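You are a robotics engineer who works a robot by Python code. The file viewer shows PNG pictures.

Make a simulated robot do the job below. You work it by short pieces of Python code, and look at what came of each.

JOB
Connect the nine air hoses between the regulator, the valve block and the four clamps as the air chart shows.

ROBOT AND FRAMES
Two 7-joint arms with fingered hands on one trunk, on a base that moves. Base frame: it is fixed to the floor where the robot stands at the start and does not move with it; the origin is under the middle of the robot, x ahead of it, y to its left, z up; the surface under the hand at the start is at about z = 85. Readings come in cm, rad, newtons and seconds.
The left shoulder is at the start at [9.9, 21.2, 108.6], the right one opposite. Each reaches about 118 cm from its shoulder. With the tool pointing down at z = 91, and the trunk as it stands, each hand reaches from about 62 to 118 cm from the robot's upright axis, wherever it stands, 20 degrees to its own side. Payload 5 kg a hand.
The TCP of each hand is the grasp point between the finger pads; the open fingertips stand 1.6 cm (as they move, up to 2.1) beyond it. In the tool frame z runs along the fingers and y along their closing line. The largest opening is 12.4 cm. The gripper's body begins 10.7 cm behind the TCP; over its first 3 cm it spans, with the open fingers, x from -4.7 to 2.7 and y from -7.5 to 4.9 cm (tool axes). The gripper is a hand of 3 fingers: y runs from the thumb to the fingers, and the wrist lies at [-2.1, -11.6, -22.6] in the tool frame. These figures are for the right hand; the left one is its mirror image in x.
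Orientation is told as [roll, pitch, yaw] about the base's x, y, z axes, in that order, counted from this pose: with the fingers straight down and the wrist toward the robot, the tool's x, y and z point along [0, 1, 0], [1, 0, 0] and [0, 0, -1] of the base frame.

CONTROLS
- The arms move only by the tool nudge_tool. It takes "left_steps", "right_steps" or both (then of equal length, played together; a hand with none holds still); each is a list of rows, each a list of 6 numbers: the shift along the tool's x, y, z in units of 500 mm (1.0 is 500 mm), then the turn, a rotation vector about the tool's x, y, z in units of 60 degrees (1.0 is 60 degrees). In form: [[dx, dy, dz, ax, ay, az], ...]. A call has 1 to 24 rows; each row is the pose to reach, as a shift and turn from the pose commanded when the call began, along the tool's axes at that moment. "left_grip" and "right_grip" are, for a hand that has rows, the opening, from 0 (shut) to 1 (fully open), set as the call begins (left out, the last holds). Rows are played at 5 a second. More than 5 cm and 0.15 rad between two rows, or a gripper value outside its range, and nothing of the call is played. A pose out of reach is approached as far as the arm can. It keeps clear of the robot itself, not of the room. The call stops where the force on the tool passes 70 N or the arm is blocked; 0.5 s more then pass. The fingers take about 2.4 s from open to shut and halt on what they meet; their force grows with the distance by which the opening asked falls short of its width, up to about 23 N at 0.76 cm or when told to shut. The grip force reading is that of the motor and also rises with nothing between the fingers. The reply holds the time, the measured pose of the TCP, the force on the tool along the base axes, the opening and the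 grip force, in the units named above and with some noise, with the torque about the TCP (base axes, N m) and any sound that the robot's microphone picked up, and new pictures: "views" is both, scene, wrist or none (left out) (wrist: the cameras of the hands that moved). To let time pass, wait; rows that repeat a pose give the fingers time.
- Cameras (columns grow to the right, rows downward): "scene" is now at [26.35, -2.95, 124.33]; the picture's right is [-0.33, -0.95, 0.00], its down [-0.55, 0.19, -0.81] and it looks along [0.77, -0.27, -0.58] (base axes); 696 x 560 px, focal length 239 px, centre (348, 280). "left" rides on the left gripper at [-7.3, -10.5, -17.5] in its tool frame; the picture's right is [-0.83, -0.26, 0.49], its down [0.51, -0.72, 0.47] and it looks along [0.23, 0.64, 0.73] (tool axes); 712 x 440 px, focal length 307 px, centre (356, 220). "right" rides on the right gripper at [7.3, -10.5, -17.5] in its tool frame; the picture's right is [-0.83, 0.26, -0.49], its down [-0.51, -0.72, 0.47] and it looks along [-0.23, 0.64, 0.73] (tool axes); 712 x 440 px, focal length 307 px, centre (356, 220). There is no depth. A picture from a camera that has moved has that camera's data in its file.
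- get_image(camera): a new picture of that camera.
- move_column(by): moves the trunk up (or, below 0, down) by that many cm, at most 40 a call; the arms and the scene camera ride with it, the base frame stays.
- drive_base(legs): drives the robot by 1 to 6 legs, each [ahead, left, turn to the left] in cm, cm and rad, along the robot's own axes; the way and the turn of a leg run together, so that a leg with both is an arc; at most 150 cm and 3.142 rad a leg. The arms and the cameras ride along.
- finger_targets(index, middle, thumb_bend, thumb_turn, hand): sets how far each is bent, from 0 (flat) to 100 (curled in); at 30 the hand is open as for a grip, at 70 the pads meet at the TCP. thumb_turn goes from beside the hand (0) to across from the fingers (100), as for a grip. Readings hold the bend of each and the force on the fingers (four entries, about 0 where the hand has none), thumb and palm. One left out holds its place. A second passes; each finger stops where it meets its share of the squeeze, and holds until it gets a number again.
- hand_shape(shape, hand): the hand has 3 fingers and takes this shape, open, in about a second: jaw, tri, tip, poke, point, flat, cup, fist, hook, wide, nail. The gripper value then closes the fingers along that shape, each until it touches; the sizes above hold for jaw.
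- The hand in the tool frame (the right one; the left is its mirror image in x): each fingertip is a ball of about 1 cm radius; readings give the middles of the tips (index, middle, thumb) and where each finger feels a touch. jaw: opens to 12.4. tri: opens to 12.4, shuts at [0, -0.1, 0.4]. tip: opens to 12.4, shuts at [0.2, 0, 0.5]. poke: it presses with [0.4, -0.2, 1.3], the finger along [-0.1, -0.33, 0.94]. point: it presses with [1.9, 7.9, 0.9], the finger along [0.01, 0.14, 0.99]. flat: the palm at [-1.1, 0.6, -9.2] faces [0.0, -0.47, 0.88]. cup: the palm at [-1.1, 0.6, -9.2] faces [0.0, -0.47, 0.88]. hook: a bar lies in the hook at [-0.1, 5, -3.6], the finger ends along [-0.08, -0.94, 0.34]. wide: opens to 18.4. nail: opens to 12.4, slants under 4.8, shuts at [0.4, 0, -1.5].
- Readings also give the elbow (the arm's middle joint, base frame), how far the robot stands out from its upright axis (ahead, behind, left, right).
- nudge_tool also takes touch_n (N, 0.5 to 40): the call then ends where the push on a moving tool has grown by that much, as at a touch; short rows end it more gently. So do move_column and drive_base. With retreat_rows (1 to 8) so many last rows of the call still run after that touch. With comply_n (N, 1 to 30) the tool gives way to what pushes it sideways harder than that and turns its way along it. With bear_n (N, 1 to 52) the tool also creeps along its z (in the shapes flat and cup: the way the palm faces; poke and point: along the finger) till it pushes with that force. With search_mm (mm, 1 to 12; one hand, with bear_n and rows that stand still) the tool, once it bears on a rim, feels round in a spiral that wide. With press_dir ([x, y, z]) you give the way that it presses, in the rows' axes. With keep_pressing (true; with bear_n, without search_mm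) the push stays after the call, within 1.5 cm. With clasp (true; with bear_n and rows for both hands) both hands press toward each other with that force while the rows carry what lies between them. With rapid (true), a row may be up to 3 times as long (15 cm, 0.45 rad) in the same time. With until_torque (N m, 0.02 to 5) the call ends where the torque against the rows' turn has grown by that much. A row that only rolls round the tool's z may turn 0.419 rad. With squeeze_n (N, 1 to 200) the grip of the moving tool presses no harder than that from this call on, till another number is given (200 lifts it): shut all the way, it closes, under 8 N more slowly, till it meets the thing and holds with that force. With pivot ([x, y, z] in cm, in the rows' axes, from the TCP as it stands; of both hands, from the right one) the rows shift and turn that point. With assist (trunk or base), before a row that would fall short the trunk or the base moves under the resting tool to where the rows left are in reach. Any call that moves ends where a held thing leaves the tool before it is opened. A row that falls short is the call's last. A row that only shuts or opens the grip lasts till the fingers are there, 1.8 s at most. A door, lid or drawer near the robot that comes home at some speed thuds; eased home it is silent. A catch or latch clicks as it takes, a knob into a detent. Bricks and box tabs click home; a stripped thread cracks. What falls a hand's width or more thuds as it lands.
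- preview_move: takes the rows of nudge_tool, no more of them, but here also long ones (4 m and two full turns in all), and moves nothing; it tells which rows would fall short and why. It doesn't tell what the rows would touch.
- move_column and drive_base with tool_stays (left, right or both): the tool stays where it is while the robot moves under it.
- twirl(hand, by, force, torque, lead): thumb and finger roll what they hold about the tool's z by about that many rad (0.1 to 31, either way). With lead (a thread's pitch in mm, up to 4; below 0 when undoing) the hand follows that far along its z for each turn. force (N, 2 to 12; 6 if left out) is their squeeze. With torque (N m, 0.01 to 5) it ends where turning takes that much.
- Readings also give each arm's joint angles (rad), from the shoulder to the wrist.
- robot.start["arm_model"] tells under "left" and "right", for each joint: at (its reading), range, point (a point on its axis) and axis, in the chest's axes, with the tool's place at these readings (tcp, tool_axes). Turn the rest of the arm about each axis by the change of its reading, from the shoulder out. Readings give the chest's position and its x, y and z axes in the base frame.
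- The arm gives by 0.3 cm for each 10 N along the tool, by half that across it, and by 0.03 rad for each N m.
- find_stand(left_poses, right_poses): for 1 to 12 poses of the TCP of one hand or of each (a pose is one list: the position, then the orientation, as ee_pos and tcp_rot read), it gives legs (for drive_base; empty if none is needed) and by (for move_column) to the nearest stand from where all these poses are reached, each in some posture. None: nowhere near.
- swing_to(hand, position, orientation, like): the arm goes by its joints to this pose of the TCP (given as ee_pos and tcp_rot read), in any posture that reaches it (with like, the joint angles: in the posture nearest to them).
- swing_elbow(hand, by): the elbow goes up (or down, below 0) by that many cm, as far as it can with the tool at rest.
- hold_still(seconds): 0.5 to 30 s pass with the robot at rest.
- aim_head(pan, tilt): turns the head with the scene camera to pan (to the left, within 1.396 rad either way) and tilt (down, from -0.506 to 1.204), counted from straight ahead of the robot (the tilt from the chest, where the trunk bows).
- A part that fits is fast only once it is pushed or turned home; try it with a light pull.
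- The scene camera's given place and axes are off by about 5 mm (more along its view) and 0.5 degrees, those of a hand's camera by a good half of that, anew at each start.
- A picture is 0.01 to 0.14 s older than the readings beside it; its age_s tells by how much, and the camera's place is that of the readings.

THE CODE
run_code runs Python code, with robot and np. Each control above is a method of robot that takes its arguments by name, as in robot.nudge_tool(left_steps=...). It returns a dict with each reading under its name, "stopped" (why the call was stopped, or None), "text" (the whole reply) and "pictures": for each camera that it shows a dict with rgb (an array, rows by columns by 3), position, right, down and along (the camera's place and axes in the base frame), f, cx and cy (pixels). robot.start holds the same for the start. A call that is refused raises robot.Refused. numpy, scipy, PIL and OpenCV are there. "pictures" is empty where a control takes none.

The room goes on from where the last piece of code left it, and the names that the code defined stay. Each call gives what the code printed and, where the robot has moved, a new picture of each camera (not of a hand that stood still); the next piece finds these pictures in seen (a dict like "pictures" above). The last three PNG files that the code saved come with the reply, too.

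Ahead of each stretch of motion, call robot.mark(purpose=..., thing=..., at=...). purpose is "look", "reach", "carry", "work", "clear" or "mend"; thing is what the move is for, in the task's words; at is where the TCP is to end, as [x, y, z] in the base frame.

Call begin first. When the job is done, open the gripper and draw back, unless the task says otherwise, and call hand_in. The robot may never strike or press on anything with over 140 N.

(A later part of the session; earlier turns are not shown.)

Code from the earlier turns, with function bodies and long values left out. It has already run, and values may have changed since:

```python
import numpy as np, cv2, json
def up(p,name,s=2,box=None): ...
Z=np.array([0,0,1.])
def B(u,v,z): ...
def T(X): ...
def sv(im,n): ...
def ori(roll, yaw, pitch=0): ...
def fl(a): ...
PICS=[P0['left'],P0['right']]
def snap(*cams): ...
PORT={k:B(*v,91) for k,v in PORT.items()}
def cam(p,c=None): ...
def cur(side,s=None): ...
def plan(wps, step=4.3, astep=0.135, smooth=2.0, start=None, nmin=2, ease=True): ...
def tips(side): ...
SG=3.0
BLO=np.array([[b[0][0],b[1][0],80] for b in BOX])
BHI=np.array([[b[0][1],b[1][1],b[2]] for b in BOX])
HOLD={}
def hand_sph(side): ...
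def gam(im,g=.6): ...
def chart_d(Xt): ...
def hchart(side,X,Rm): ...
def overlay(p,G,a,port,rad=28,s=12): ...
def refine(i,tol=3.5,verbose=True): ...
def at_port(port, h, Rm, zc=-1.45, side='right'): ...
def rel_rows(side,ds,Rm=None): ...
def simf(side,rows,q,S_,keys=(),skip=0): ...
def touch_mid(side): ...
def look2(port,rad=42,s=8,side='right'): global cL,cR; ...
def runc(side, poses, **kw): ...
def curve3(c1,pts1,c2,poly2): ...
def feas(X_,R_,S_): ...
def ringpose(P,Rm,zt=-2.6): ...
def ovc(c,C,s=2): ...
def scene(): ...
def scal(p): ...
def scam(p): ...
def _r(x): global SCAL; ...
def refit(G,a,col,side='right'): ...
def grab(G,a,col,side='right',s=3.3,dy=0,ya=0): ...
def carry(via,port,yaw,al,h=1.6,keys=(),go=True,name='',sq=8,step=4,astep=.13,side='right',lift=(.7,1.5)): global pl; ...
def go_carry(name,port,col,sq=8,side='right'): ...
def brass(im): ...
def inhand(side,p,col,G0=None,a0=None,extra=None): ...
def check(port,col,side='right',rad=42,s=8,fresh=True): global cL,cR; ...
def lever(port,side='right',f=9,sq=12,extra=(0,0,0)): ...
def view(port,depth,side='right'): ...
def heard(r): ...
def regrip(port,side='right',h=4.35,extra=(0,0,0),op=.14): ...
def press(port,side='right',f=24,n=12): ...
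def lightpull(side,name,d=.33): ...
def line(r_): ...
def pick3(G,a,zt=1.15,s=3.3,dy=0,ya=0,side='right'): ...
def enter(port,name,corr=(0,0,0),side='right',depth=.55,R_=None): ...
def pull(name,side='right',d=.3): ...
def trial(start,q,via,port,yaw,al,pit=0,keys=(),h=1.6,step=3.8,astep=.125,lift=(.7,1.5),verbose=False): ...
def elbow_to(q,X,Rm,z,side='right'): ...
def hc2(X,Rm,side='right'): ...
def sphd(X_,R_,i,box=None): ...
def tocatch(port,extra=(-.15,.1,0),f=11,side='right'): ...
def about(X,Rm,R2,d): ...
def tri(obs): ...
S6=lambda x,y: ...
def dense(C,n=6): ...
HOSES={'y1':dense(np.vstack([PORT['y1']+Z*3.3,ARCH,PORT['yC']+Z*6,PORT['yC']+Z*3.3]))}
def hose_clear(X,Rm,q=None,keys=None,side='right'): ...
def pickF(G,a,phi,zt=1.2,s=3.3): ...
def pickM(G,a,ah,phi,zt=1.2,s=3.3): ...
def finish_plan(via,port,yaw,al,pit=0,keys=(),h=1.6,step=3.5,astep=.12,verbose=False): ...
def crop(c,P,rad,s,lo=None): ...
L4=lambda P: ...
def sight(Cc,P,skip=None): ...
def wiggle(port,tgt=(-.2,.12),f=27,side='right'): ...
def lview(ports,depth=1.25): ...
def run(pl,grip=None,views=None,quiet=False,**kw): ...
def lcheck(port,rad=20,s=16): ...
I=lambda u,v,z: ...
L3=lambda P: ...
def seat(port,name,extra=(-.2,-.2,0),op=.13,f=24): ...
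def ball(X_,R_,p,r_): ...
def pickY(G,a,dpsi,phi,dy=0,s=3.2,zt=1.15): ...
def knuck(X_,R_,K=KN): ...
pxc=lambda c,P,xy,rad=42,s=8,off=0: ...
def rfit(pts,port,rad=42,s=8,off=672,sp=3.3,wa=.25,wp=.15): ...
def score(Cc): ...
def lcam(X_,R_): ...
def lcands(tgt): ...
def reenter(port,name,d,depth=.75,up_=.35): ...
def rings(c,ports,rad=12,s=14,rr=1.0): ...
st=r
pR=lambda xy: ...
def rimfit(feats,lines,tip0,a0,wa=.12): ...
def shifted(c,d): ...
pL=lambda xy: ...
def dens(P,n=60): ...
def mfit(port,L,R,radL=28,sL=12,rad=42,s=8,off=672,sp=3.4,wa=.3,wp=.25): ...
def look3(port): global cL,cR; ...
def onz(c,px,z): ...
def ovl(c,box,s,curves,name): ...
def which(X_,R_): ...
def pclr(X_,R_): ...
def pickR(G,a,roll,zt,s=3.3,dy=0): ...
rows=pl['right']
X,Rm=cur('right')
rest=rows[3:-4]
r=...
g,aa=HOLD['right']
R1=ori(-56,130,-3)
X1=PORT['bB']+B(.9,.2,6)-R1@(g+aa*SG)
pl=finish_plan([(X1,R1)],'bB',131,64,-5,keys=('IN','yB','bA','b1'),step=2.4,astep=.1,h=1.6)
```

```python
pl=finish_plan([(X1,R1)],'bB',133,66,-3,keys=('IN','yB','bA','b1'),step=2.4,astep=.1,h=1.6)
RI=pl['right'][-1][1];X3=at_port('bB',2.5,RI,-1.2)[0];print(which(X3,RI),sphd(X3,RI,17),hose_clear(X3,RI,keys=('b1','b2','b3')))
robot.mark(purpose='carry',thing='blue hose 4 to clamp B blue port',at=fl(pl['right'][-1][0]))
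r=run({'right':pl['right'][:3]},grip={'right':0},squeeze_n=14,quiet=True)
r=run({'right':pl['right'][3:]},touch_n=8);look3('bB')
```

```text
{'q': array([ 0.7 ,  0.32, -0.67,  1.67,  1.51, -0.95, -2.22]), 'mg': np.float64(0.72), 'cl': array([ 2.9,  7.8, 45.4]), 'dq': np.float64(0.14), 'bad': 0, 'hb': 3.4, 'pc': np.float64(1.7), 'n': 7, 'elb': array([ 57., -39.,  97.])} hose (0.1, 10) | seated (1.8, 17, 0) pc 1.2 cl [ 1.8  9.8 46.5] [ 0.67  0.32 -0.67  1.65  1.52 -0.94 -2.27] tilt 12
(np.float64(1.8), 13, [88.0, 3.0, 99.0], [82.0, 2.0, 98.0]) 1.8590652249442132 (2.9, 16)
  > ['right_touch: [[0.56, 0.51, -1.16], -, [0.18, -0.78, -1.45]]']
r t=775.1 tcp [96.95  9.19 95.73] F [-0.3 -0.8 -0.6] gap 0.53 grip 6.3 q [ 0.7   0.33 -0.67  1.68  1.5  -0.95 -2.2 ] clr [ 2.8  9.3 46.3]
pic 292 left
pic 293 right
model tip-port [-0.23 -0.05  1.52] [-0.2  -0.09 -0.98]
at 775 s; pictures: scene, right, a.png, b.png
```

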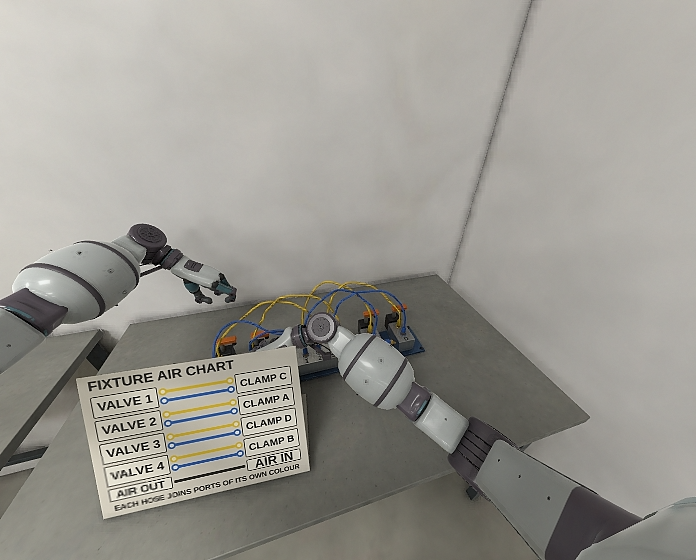

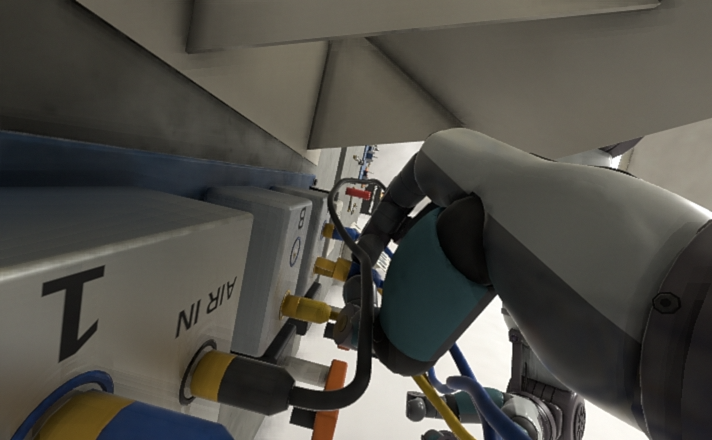

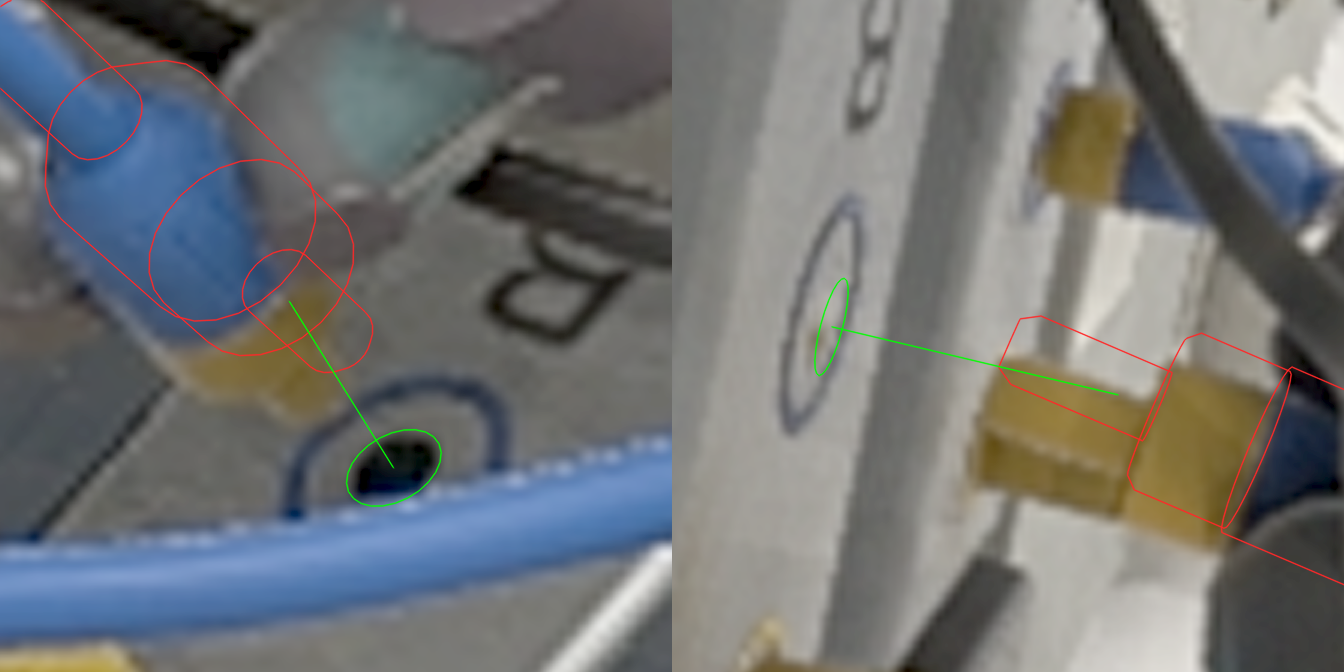

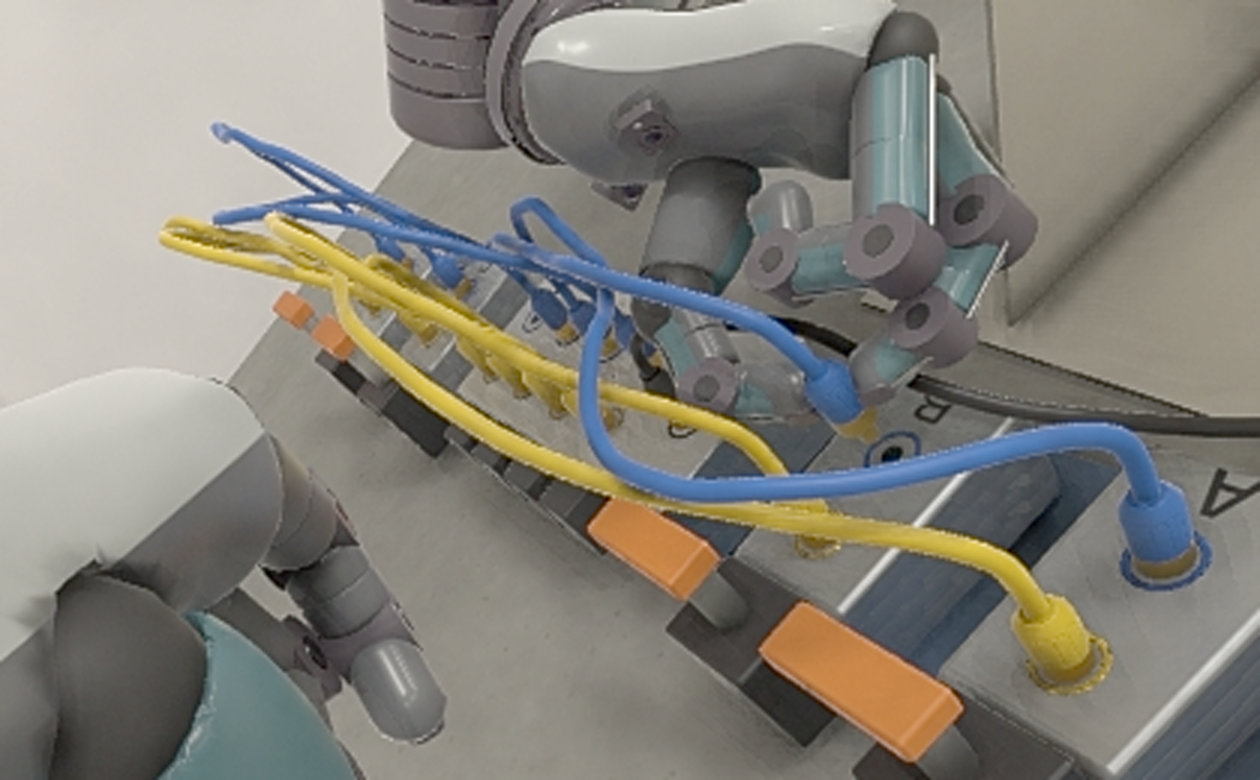

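```python
mfit('bB',[((307,392),0),((95,118),4.5)],[((1008,401),0),((1146,443),1.3),((1196,465),1.85)],wp=.5)
print(st['right_grip_force'],st['right_finger_gap'])
```

```text
cost 4.6 tool tip [ 3.43 -0.47  0.03] a [ 0.95 -0.04  0.3 ]
tip-port [ 0.27 -0.    1.52] [-0.1  -0.08 -0.99]
6.3 0.53
at 775 s; pictures: a.png
```

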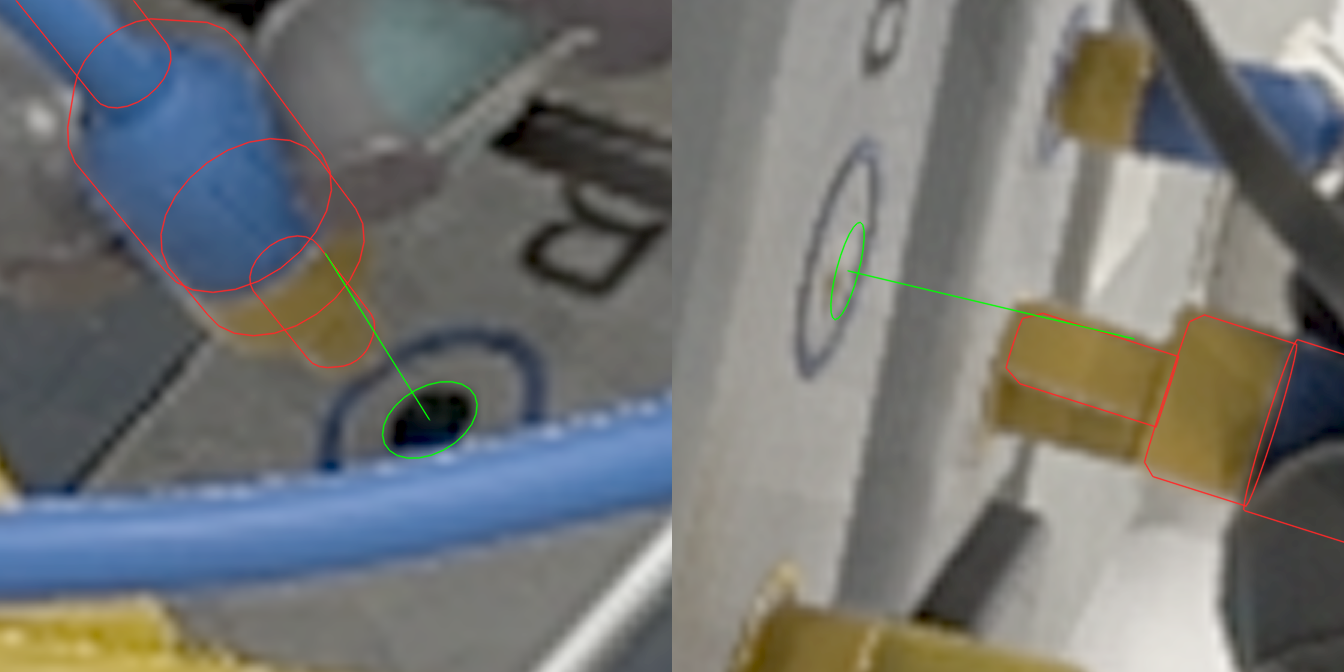

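```python
d=enter('bB','blue hose 4 into clamp B blue port',corr=(.04,.05,0),depth=.7)
look3('bB')
```

```text
STOPPED: stopped in row 7 (right hand): the force on the tool changed by as much as was asked; the commanded pose now lies on the row's line, as far along as the tool got
  > ['right_touch: [[0.59, 0.57, -1.23], -, [0.24, -0.79, -1.26]]']
r t=777.4 tcp [96.67  9.09 93.76] F [-1.   0.7  2.2] gap 0.43 grip 13.7 q [ 0.68  0.33 -0.67  1.67  1.5  -0.94 -2.24] clr [ 1.7  9.6 46.3]
  tip-port [-0.01 -0.12 -0.45]
pic 294 left
pic 295 right
no ports
model tip-port [-0.01 -0.12 -0.45] [-0.1  -0.08 -0.99]
at 777 s; pictures: scene, right, a.png, b.png
```

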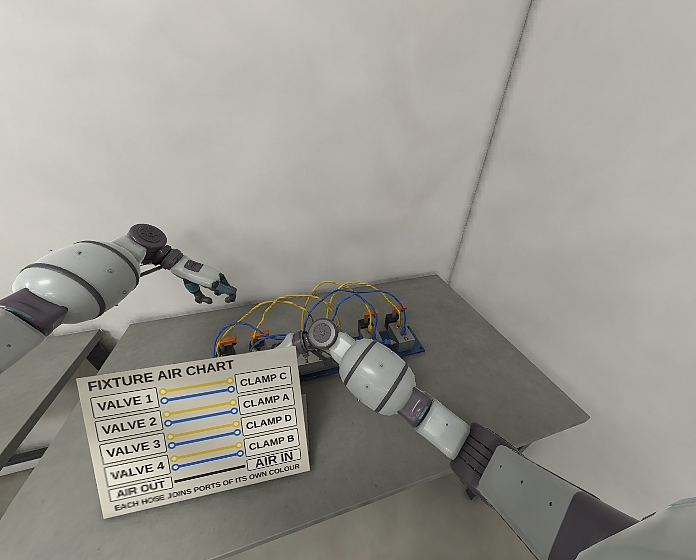

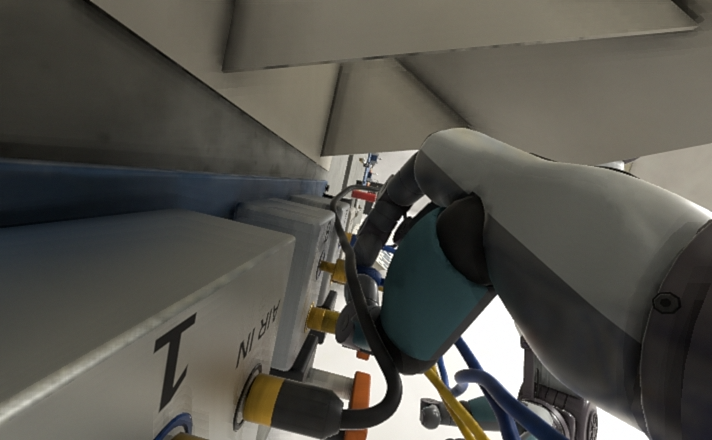

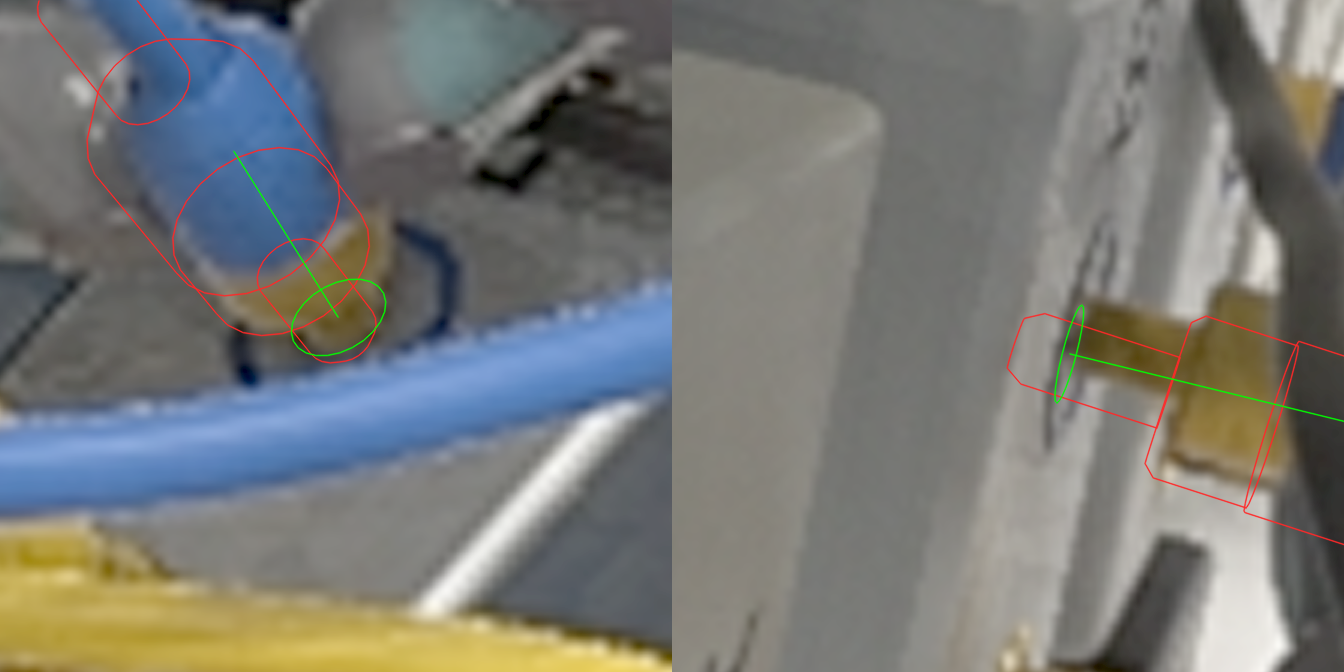

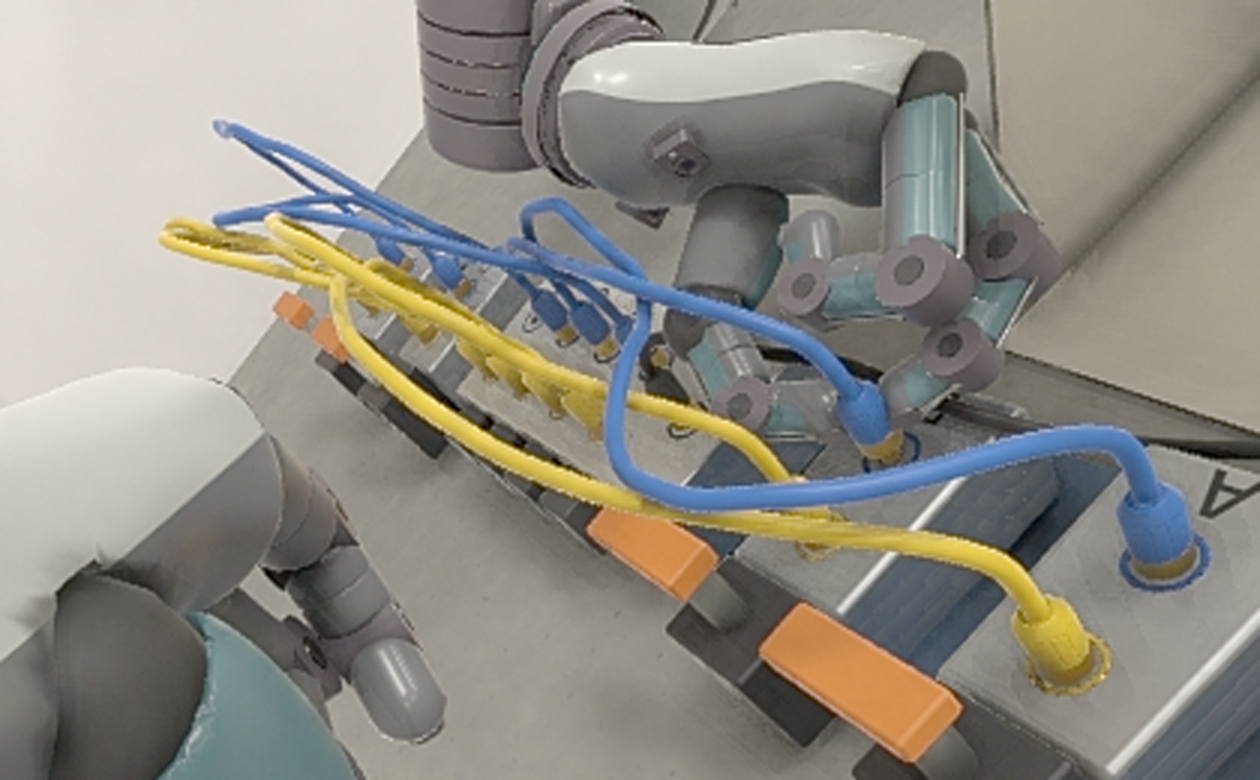

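```python
X,Rm=cur('right');e=T(X+Rm@touch_mid('right')-PORT['bB']);print(e)
tocatch('bB',extra=(e[0]-.08,e[1]-.03,0),f=11)
snap('left','right');cR=cam(PICS[-1]);cL=cam(PICS[-2]);sv(np.hstack([crop(cL,PORT['bB']+Z*2,32,10),crop(cR,PORT['bB']+Z*2,40,8)]),'a.png')
```

```text
[-0.08  0.09  2.85]
lever by [ 0.03 -0.06  0.  ]
  > ['right_mean force: [-1.3, -0.32, 8.75]', 'right_touch: [[0.48, 0.71, -1.18], -, [0.27, -0.69, -1.24]]']
r t=779.1 tcp [96.5   9.02 93.45] F [-2.4  0.2  7.3] gap 0.42 grip 17.9 q [ 0.67  0.33 -0.67  1.66  1.51 -0.94 -2.24] clr [ 1.6  9.7 46.3]
right tips [ 0.68  1.17 -1.42] [ 0.07 -1.53 -1.56] world [94.55  8.81 93.48] [96.5   6.89 93.96] ff [18.0, 0.0, 0.0, 0.0, 17.7, 0.0]
pinch-port [-0.29  0.14  2.56] F [-2.4   0.21  7.3 ] acts at [95.28  6.03 94.3 ] []
pic 296 left
pic 297 right
at 779 s; pictures: scene, right, a.png
```

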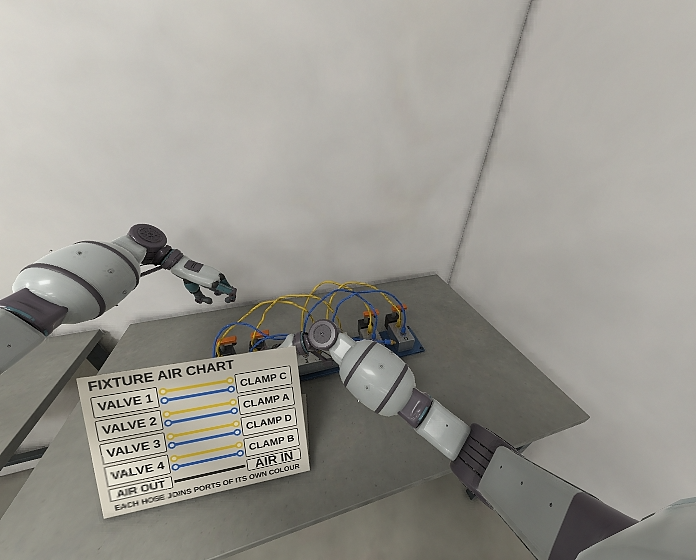

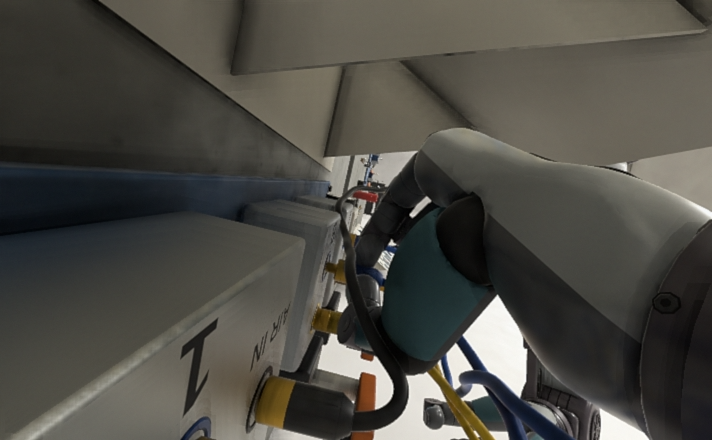

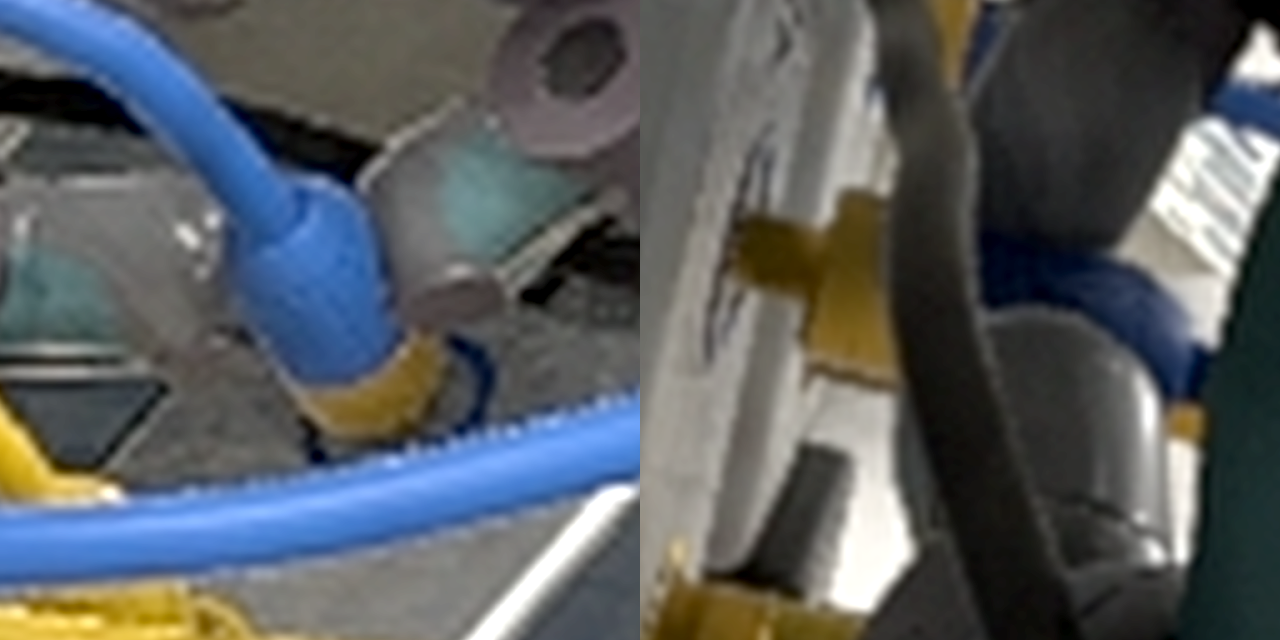

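```python
ok=seat('bB','blue hose 4 at clamp B',extra=(-.12,-.04,0),f=26)
snap('left','right');cR=cam(PICS[-1]);cL=cam(PICS[-2]);sv(np.hstack([crop(cL,PORT['bB']+Z*2,32,10),crop(cR,PORT['bB']+Z*2,40,8)]),'a.png');up({'rgb':gam(cL['rgb'])},'b.png',3,(200,0,620,260));up(scene(),'c.png',5,(200,260,460,420))
```

```text
r t=780.6 tcp [96.67  9.18 95.2 ] F [-0.5  1.2  0.8] gap 1.68 grip 0.1 q [ 0.69  0.33 -0.67  1.68  1.5  -0.94 -2.21] clr [ 2.3  9.2 46.3]
  > ['right_mean force: [-0.13, 1.82, 24.99]', 'right_touch: [[0.92, 0.4, -1.4], -, [0.62, -0.6, -1.6]]']
r t=783.9 tcp [96.44  9.09 94.68] F [ 1.2  2.5 25.1] gap 0.29 grip 19.7 q [ 0.68  0.33 -0.67  1.67  1.51 -0.94 -2.22] clr [ 2.   9.5 46.2]
right tips [ 0.7   1.03 -1.47] [ 0.08 -1.36 -1.78] world [94.55  8.73 94.71] [96.18  6.94 95.27] ff [23.0, 0.0, 0.1, 0.0, 13.3, 0.0]
pinch-port [-0.6  -0.16  3.55]
False F [ 1.25  2.53 25.1 ] acts at [94.9   8.14 94.3 ]
shift [0.4  0.28 0.  ]
  > ['right_mean force: [-2.02, 0.52, 26.56]', 'right_touch: [[0.87, 0.36, -1.45], -, [0.49, -0.59, -1.71]]', 'heard: snap']
r t=785.3 tcp [96.8   9.34 94.33] F [-2.5  0.2 29.2] gap 0.34 grip 20.1 q [ 0.69  0.32 -0.67  1.65  1.51 -0.94 -2.23] clr [ 2.2  9.6 46.6]
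pinch-port [-0.25  0.06  3.31] F [-2.5   0.23 29.2 ] acts at [95.14  8.16 94.3 ]
True
STOPPED: stopped in row 4 (right hand): the force on the tool changed by as much as was asked; the commanded pose now lies on the row's line, as far along as the tool got
  > ['right_touch: [[0.98, 0.27, -1.52], -, [0.97, -0.7, -1.48]]']
r t=787.8 tcp [97.    9.43 94.81] F [-2.   0.7 -0.4] gap 0.1 grip 19.8 q [ 0.68  0.32 -0.67  1.67  1.5  -0.94 -2.23] clr [ 2.3  9.3 46.6]
pull [] None
pic 298 left
pic 299 right
at 788 s; pictures: scene, right, a.png, b.png, c.png
```

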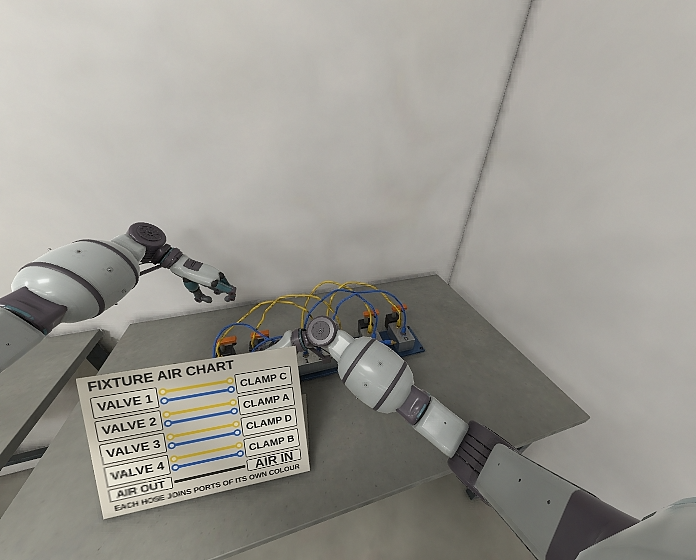

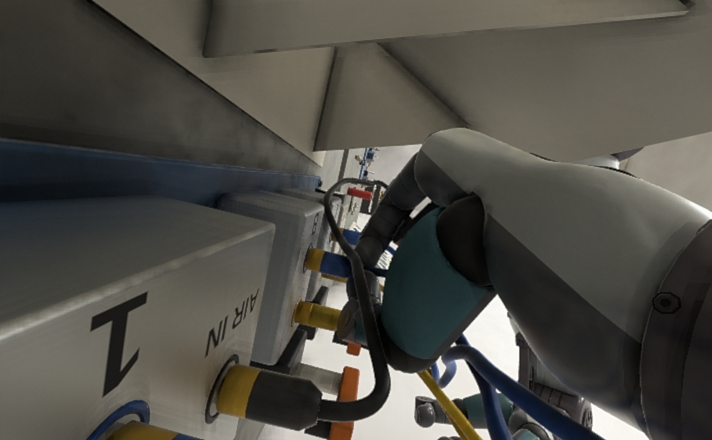

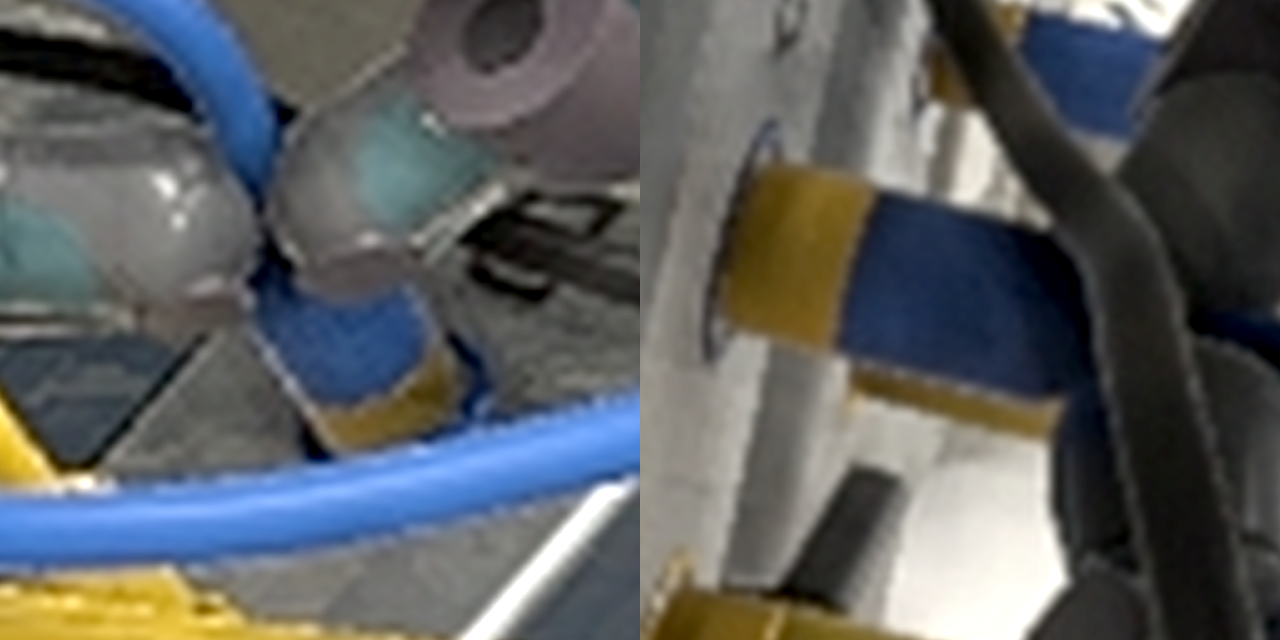

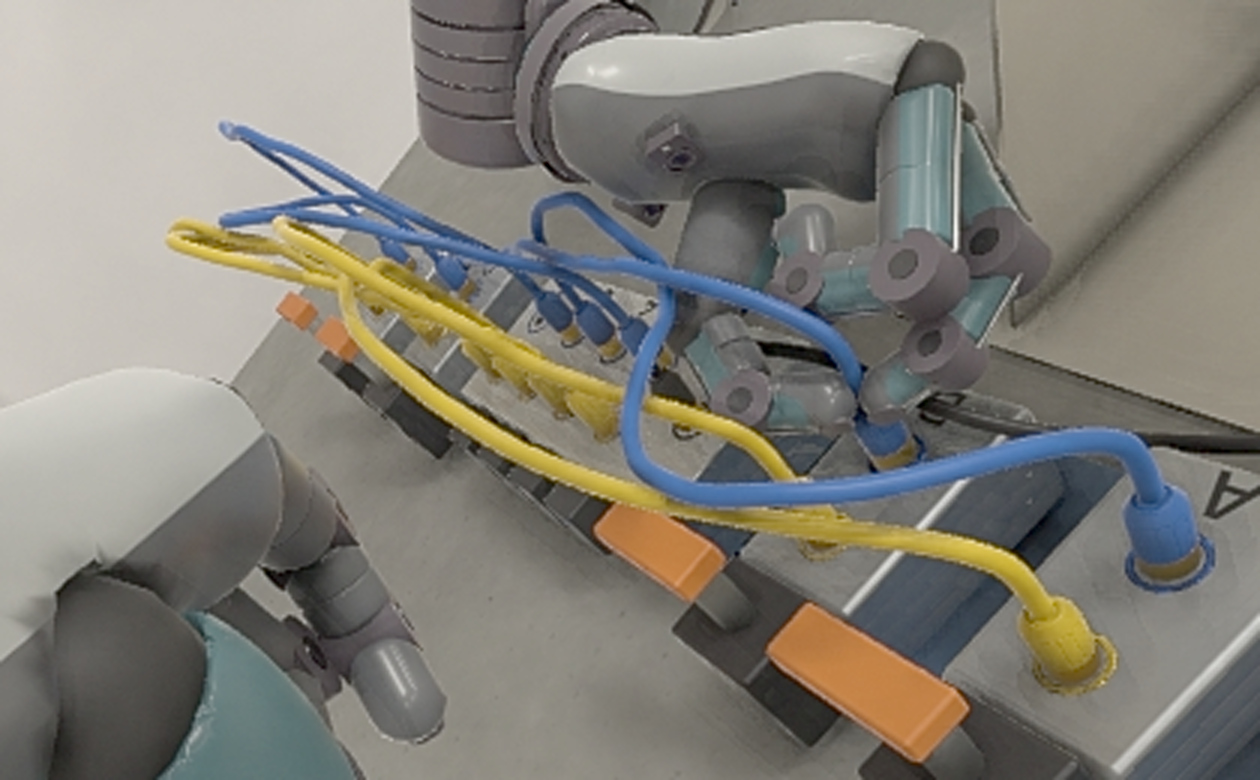

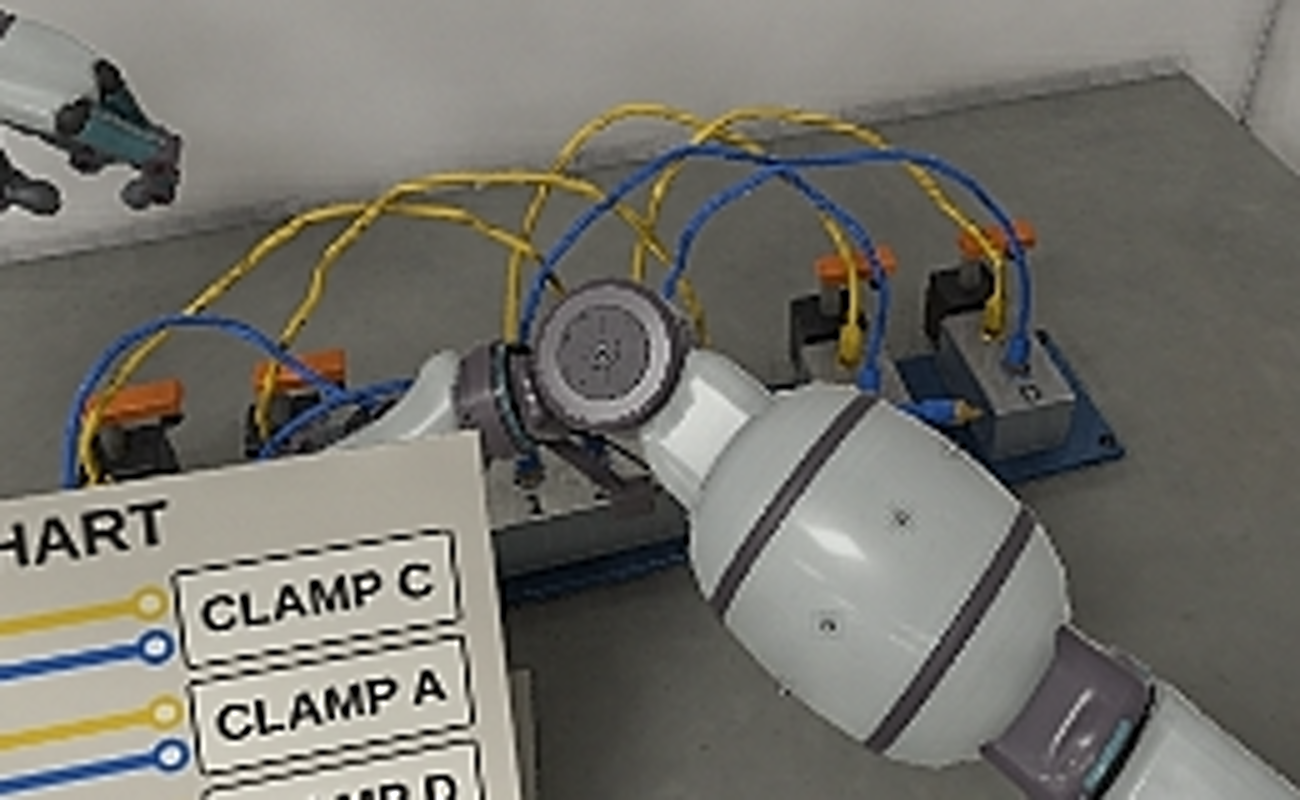

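```python
p=scene();sc=scam(p);c291=refine(290,verbose=True)
# carry the correction of the last well-anchored left picture over
cLf=dict(cL);M0=np.stack([cam(PICS[290])[k] for k in('right','down','along')],1);M1=np.stack([c291[k] for k in('right','down','along')],1);Mn=np.stack([cL[k] for k in('right','down','along')],1)@M0.T@M1
cLf.update(right=Mn[:,0],down=Mn[:,1],along=Mn[:,2],position=cL['position']+c291['position']-cam(PICS[290])['position'])
pLs=[np.array([200+x/3-.33,y/3-.33]) for x,y in [(848,360),(815,325),(750,297),(700,282),(650,270)]]
pS=[np.array([200+x/5-.4,260+y/5-.4]) for x,y in [(250,480),(262,452),(290,428),(335,400),(370,388),(410,385),(450,388)]]
H1=curve3(cLf,pLs,sc,pS)
pLs=[np.array([200+x/3-.33,y/3-.33]) for x,y in [(650,270),(600,265),(560,258),(525,245)]]
H2=curve3(cLf,pLs,cR,[(436,365),(447,353),(465,351),(490,372),(520,400),(565,438)])
up({'rgb':gam(cR['rgb'])},'a.png',4,(380,280,640,440))
for z in(91.8,93,95): print(T(onz(sc,(200+945/5,260+410/5),z)))
```

```text
refine 290 [ 0.32  0.53 -0.58 -0.76  0.2   0.34] [('bB', [0.0, 0.1])]
[95.7  8.6 96.7] 0.1
[95.7  7.9 98.1] 0.2
[96.1  6.  99.4] 0.2
[ 96.5   4.2 100.1] 0.3
[ 96.8   2.  100.6] 0.1
[ 96.9   2.4 100.9] 0.2
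[ 98.6   3.8 103.4] 0.4
[ 99.6   4.3 104.9] 0.6
[100.1   4.2 106. ] 0.2
[ 93.57 -34.73  91.8 ]
[ 92.63 -34.2   93.  ]
[ 91.07 -33.33  95.  ]
at 788 s; pictures: a.png
```

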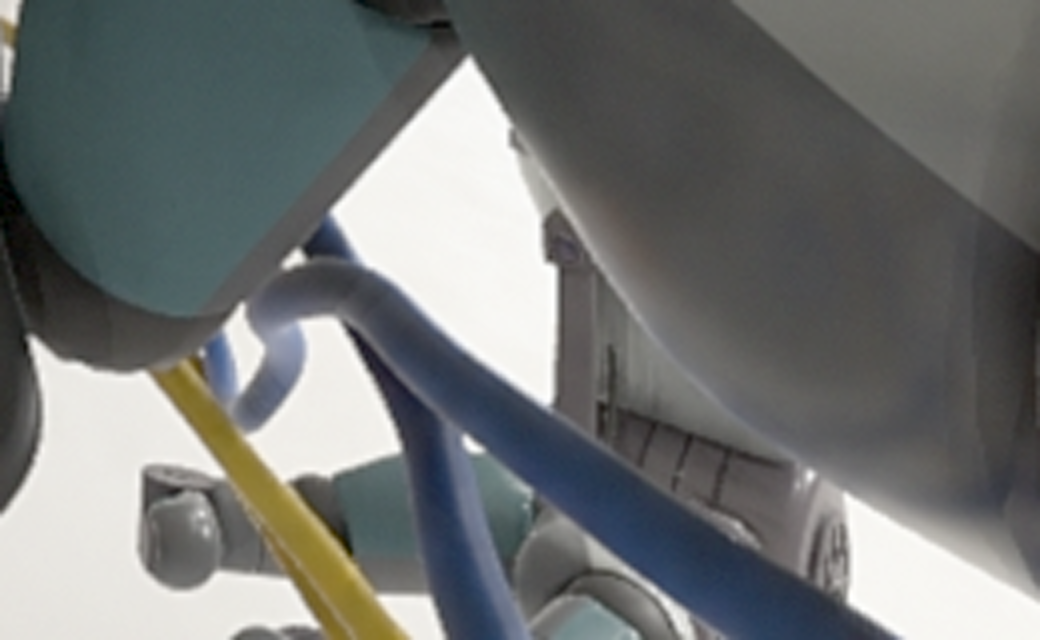

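```python
f4=lambda L:[np.array([380+x/4-.4,280+y/4-.4]) for x,y in L];f3=lambda L:[np.array([200+x/3-.33,y/3-.33]) for x,y in L]
Hn=curve3(cLf,f3([(700,282),(650,270),(600,265),(570,260)]),cR,f4([(300,180),(322,232),(365,350),(425,440),(450,540),(485,635),(560,800)]))
print()
Hb=curve3(cLf,f3([(636,440),(634,390),(660,335),(668,295),(650,255),(612,225),(580,202)]),cR,f4([(235,420),(295,340),(260,310),(320,278),(380,320),(450,400),(600,490),(780,580),(900,635),(1200,800)]))
print()
Ha=curve3(cLf,f3([(1140,460),(1090,437),(980,462),(860,490),(740,495),(660,478),(635,430),(640,370)]),sc,[np.array([200+x/5-.4,260+y/5-.4]) for x,y in [(68,490),(72,430),(95,375),(135,335),(190,320),(250,333),(300,368),(345,395)]])
```

```text
[ 96.8   5.  100.7] 0.1
[ 96.6   1.4 100.2] 0.3
[ 97.   -1.4 100.4] 0.3
[ 97.2  -3.6 100.4] 0.4

[102.9  10.8 102.8] 0.0
[101.2   7.2 101.4] 0.2
[100.2   9.5 103.6] 0.0
[ 97.7   4.7 101.1] 0.0
[94.7 -3.  98. ] 0.1
[ 95.2  -2.8 100.3] 0.3
[ 95.8  -2.6 102.2] 0.2

[96.4 18.8 97.3] 7.7
[96.6 18.2 98.2] 0.0
[ 98.9  17.8 100.1] 0.5
[101.1  16.8 101.4] 0.3
[102.8  14.8 102.3] 0.0
[103.4  12.1 102.4] 0.1
[102.    7.1 100.3] 0.0
[101.4  10.1 103.8] 0.0
at 788 s; pictures: none, as the robot has not moved
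```

```python
from scipy.spatial import cKDTree
from scipy.sparse import coo_matrix
from scipy.sparse.csgraph import dijkstra
HOSES['b4']=dens([B(*x) for x in[(95.86,8,95.5),(95.7,8.3,97),(96.1,6,99.4),(96.5,4,100.1),(96.7,1.4,100.3),(97,-1.4,100.4),(97.2,-4,100.3),(96.5,-9,99),(95.3,-16,96.5),(94.8,-24,93.5),(94,-32,92),(93.3,-37,91.8)]],120)
HOSES['b2']=dens([B(*x) for x in[(95.75,18,95),(96.6,18.2,98.2),(99,17.8,100.1),(101.1,16.8,101.4),(103.2,13,102.4),(102,7.2,100.5),(99,3,99.3),(96.5,.5,99.5),(95.2,-2.8,100.6),(95,-6,101),(95.5,-9.5,99.5),(96.1,-11.3,95)]],100)
HT=cKDTree(T(np.vstack([HOSES[k] for k in('b1','b2','b3','b4','y1','y2','y3','y4')])));KT=cKDTree(T(HOSES['k']))
PT=cKDTree(T(np.vstack([PORT[k]+Z*h for k in PORT if k not in('b4',) for h in np.linspace(0,2.8,6)])))
us=np.arange(88,98.1,1.);vs=np.arange(-15,9.6,1.5);zs=np.arange(95,108.6,1.5);als=np.arange(26,67,8.);yws=np.arange(109,158,8.)
P3=np.stack(np.meshgrid(us,vs,zs,indexing='ij'),-1).reshape(-1,3);H=hand_sph('right');shape=(len(us),len(vs),len(zs),len(als),len(yws));CH_=np.zeros(shape);HO_=np.zeros(shape);HB_=np.zeros(shape)
for i,al in enumerate(als):
    for j,yw in enumerate(yws):
        C=P3[:,None]+T(H[:,:3]@ori(-al,yw,-3).T)[None];Cf=C.reshape(-1,3);n=len(P3)
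        CH_[...,i,j]=(chart_d(Cf).reshape(n,-1)-H[:,3]).min(1).reshape(shape[:3])
        HO_[...,i,j]=np.minimum((HT.query(Cf)[0].reshape(n,-1)-H[:,3]-.33).min(1),(KT.query(Cf)[0].reshape(n,-1)-H[:,3]-.33).min(1)+1.2).reshape(shape[:3])
        db=np.linalg.norm(np.maximum(np.maximum(BLO[None]-Cf[:,None],Cf[:,None]-BHI[None]),0),axis=2).min(1).reshape(n,-1)-H[:,3];dp=PT.query(Cf)[0].reshape(n,-1)-H[:,3]-.75
        HB_[...,i,j]=np.minimum(db.min(1)-.5,dp.min(1)+.3).reshape(shape[:3])
cost=1+30*np.maximum(0,2.2-CH_)**2+12*np.maximum(0,.9-HO_)**2+40*np.maximum(0,.8-HB_)**2;cost[CH_<1.1]=1e4
idx=np.arange(cost.size).reshape(shape);I=[];J=[];Wt=[];stepw=np.array([1,1.5,1.5,1.2,1.2])
import itertools
for d in itertools.product((-1,0,1),repeat=5):
    if not any(d) or sum(map(abs,d))>3: continue
    s0=tuple(slice(max(0,-k),n-max(0,k)) for k,n in zip(d,shape));s1=tuple(slice(max(0,k),n-max(0,-k)) for k,n in zip(d,shape))
    I.append(idx[s0].ravel());J.append(idx[s1].ravel());Wt.append(((cost[s0]+cost[s1])/2*np.linalg.norm(np.array(d)*stepw)).ravel())
Gm=coo_matrix((np.concatenate(Wt),(np.concatenate(I),np.concatenate(J))),shape=(cost.size,)*2).tocsr()
src=idx[8,16,0,5,3];D_,pre=dijkstra(Gm,indices=src,return_predecessors=True)
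goal=idx[0:3,0].ravel();gk=goal[D_[goal].argmin()];path=[gk]
while path[-1]!=src: path.append(pre[path[-1]])
PATH=[]
for k in path[::-1]:
    i=np.unravel_index(k,shape);PATH.append((us[i[0]],vs[i[1]],zs[i[2]],als[i[3]],yws[i[4]]));print(np.array(PATH[-1]),CH_[i].round(1),HO_[i].round(1),HB_[i].round(1))
```

```text
[ 96.   9.  95.  66. 133.] 1.5 0.2 0.7
[ 96.   9.  95.  58. 133.] 2.7 0.1 0.9
[ 95.   9.  95.  50. 133.] 3.0 0.3 1.1
[ 94.   9.  95.  42. 125.] 3.3 0.9 1.8
[ 94.    7.5  95.   42.  117. ] 2.6 1.3 2.8
[ 94.   6.  95.  42. 117.] 2.3 1.4 3.0
[ 94.    4.5  95.   42.  117. ] 2.2 1.0 3.2
[ 94.   3.  95.  42. 117.] 2.5 0.9 3.4
[ 94.    1.5  95.   42.  117. ] 2.3 0.9 3.4
[ 94.   0.  95.  42. 117.] 2.4 0.9 2.8
[ 93.   -1.5  95.   42.  117. ] 2.2 1.7 2.9
[ 93.  -3.  95.  42. 117.] 3.2 1.8 2.8
[ 93.   -4.5  95.   42.  117. ] 3.5 1.4 2.8
[ 93.  -6.  95.  42. 117.] 4.2 1.3 2.9
[ 93.   -7.5  95.   42.  117. ] 5.0 1.4 2.9
[ 93.  -9.  95.  42. 117.] 6.0 1.1 2.8
[ 92.  -10.5  95.   42.  117. ] 6.1 1.9 3.5
[ 92. -12.  95.  42. 117.] 7.0 1.8 3.5
[ 91.  -13.5  95.   42.  117. ] 7.3 2.9 3.8
[ 90. -15.  95.  42. 117.] 8.0 3.9 4.3
at 788 s; pictures: none, as the robot has not moved
```

```python
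X,Rm=cur('right');q=np.array(st['right_joint angles'])
W=[(B(96,9,95.3),ori(-58,132,-3)),(B(94.2,8.6,95.6),ori(-43,122,-3)),(B(93.9,1,95.8),ori(-42,117,-3)),(B(92.9,-3,95.8),ori(-42,117,-3)),(B(92.3,-9,96),ori(-42,118,-3)),(B(88,-17,98),ori(-43,125)),(B(86,-27,99),ori(-48,145))]
pl=plan({'right':W},step=3.2,astep=.11,smooth=1.4)
qq=q
for x in pl['right']:
    s3=simf('right',[x],qq,st,('yB','IN','b1','b2','b3'));qq=s3['q'];print(T(x[0]).round(1),s3['cl'],s3['hb'],s3['pc'],hose_clear(*x,qq,keys=('b1','b2','b3','b4','y1','y2','y3','y4')),hose_clear(*x,keys=('k',)),s3['mg'])
print(qq)
```

```text
[96.7  9.3 94.9] [ 2.5  9.2 46.4] 3.5 1.7 (-0.2, 12) (-0.6, 10) 0.73
[96.1  9.  95.2] [ 2.6  8.2 45.8] 4.2 2.5 (0.1, 8) (-0.2, 0) 0.74
[95.4  8.9 95.4] [ 2.7  6.9 45.5] 4.6 3.3 (0.4, 10) (-0.4, 8) 0.75
[94.8  8.7 95.5] [ 2.9  5.6 45.5] 5.0 4.0 (0.8, 10) (-0.5, 8) 0.75
[94.3  8.  95.6] [ 2.9  5.  45.3] 5.4 4.8 (1.2, 10) (-0.1, 8) 0.73
[94.1  5.5 95.7] [ 2.4  6.7 43.5] 5.3 3.8 (0.7, 10) (0.2, 8) 0.69
[93.9  2.4 95.8] [ 2.5  9.1 41.4] 5.4 3.2 (0.6, 10) (1.4, 8) 0.66
[93.5 -0.6 95.8] [ 2.3 11.8 39.1] 5.5 2.7 (1.0, 10) (2.9, 8) 0.63
[92.9 -3.6 95.8] [ 2.8 14.6 36.8] 5.5 2.9 (1.5, 9) (4.7, 8) 0.6
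[92.5 -6.6 95.9] [ 3.8 17.6 34.6] 5.6 3.0 (1.8, 9) (6.3, 0) 0.59
[91.9 -9.5 96.2] [ 5.  20.5 32.5] 5.9 3.7 (2.2, 9) (8.4, 0) 0.58
[ 90.6 -12.2  96.8] [ 5.6 23.2 30.3] 6.7 5.1 (3.6, 9) (11.3, 0) 0.55
[ 89.2 -14.8  97.4] [ 7.2 25.8 28.2] 7.8 6.7 (5.4, 9) (14.3, 0) 0.52
[ 88.  -17.5  98. ] [ 9.8 28.7 26.2] 8.7 8.7 (6.9, 8) (17.2, 0) 0.51
[ 87.3 -20.4  98.3] [13.4 32.1 24.8] 9.0 9 (7.8, 8) (20.1, 0) 0.55
[ 86.7 -23.3  98.6] [16.5 35.3 23.8] 9.0 9 (7.6, 9) (23.1, 0) 0.6
[ 86.2 -26.   98.9] [19.4 38.1 23. ] 9.0 9 (7.6, 9) (25.9, 0) 0.59
[ 86. -27.  99.] [20.5 39.1 22.8] 9.0 9 (7.8, 9) (26.9, 0) 0.55
[ 0.57  0.9  -0.39  1.84  1.94 -1.45 -2.32]
at 788 s; pictures: none, as the robot has not moved
```

```python
robot.mark(purpose='clear',thing='blue hose 4 at clamp B',at=fl(W[4][0]))
r=run({'right':[(X,Rm)]*2+pl['right'][:11]},grip={'right':.13})
robot.mark(purpose='reach',thing='blue hose 4, free plug',at=fl(W[-1][0]))
r=run({'right':pl['right'][11:]},grip={'right':.16})
snap('left','right');cL=refine(len(PICS)-2,verbose=True);cR=cam(PICS[-1]);up({'rgb':gam(cL['rgb'])},'b.png',3,(200,0,620,260));p=scene();sc=scam(p);up(p,'c.png',5,(200,260,460,420))
```

```text
r t=791.6 tcp [91.85 -9.48 96.38] F [ 0.  -0.4  0. ] gap 1.73 grip 0.1 q [ 0.66  0.64 -0.59  1.94  1.4  -1.11 -1.63] clr [ 4.8 20.5 32.5]
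r t=793.5 tcp [ 85.8  -27.06  98.65] F [0.2 0.6 0.6] gap 1.85 grip 0.1 q [ 0.56  0.9  -0.38  1.85  1.94 -1.45 -2.32] clr [20.5 39.2 22.8]
pic 300 left
pic 301 right
refine 300 [-0.38  0.11 -0.39 -0.02  3.08  0.39] [('yD', [0.1, -0.0])]
at 793 s; pictures: scene, right, b.png, c.png
```

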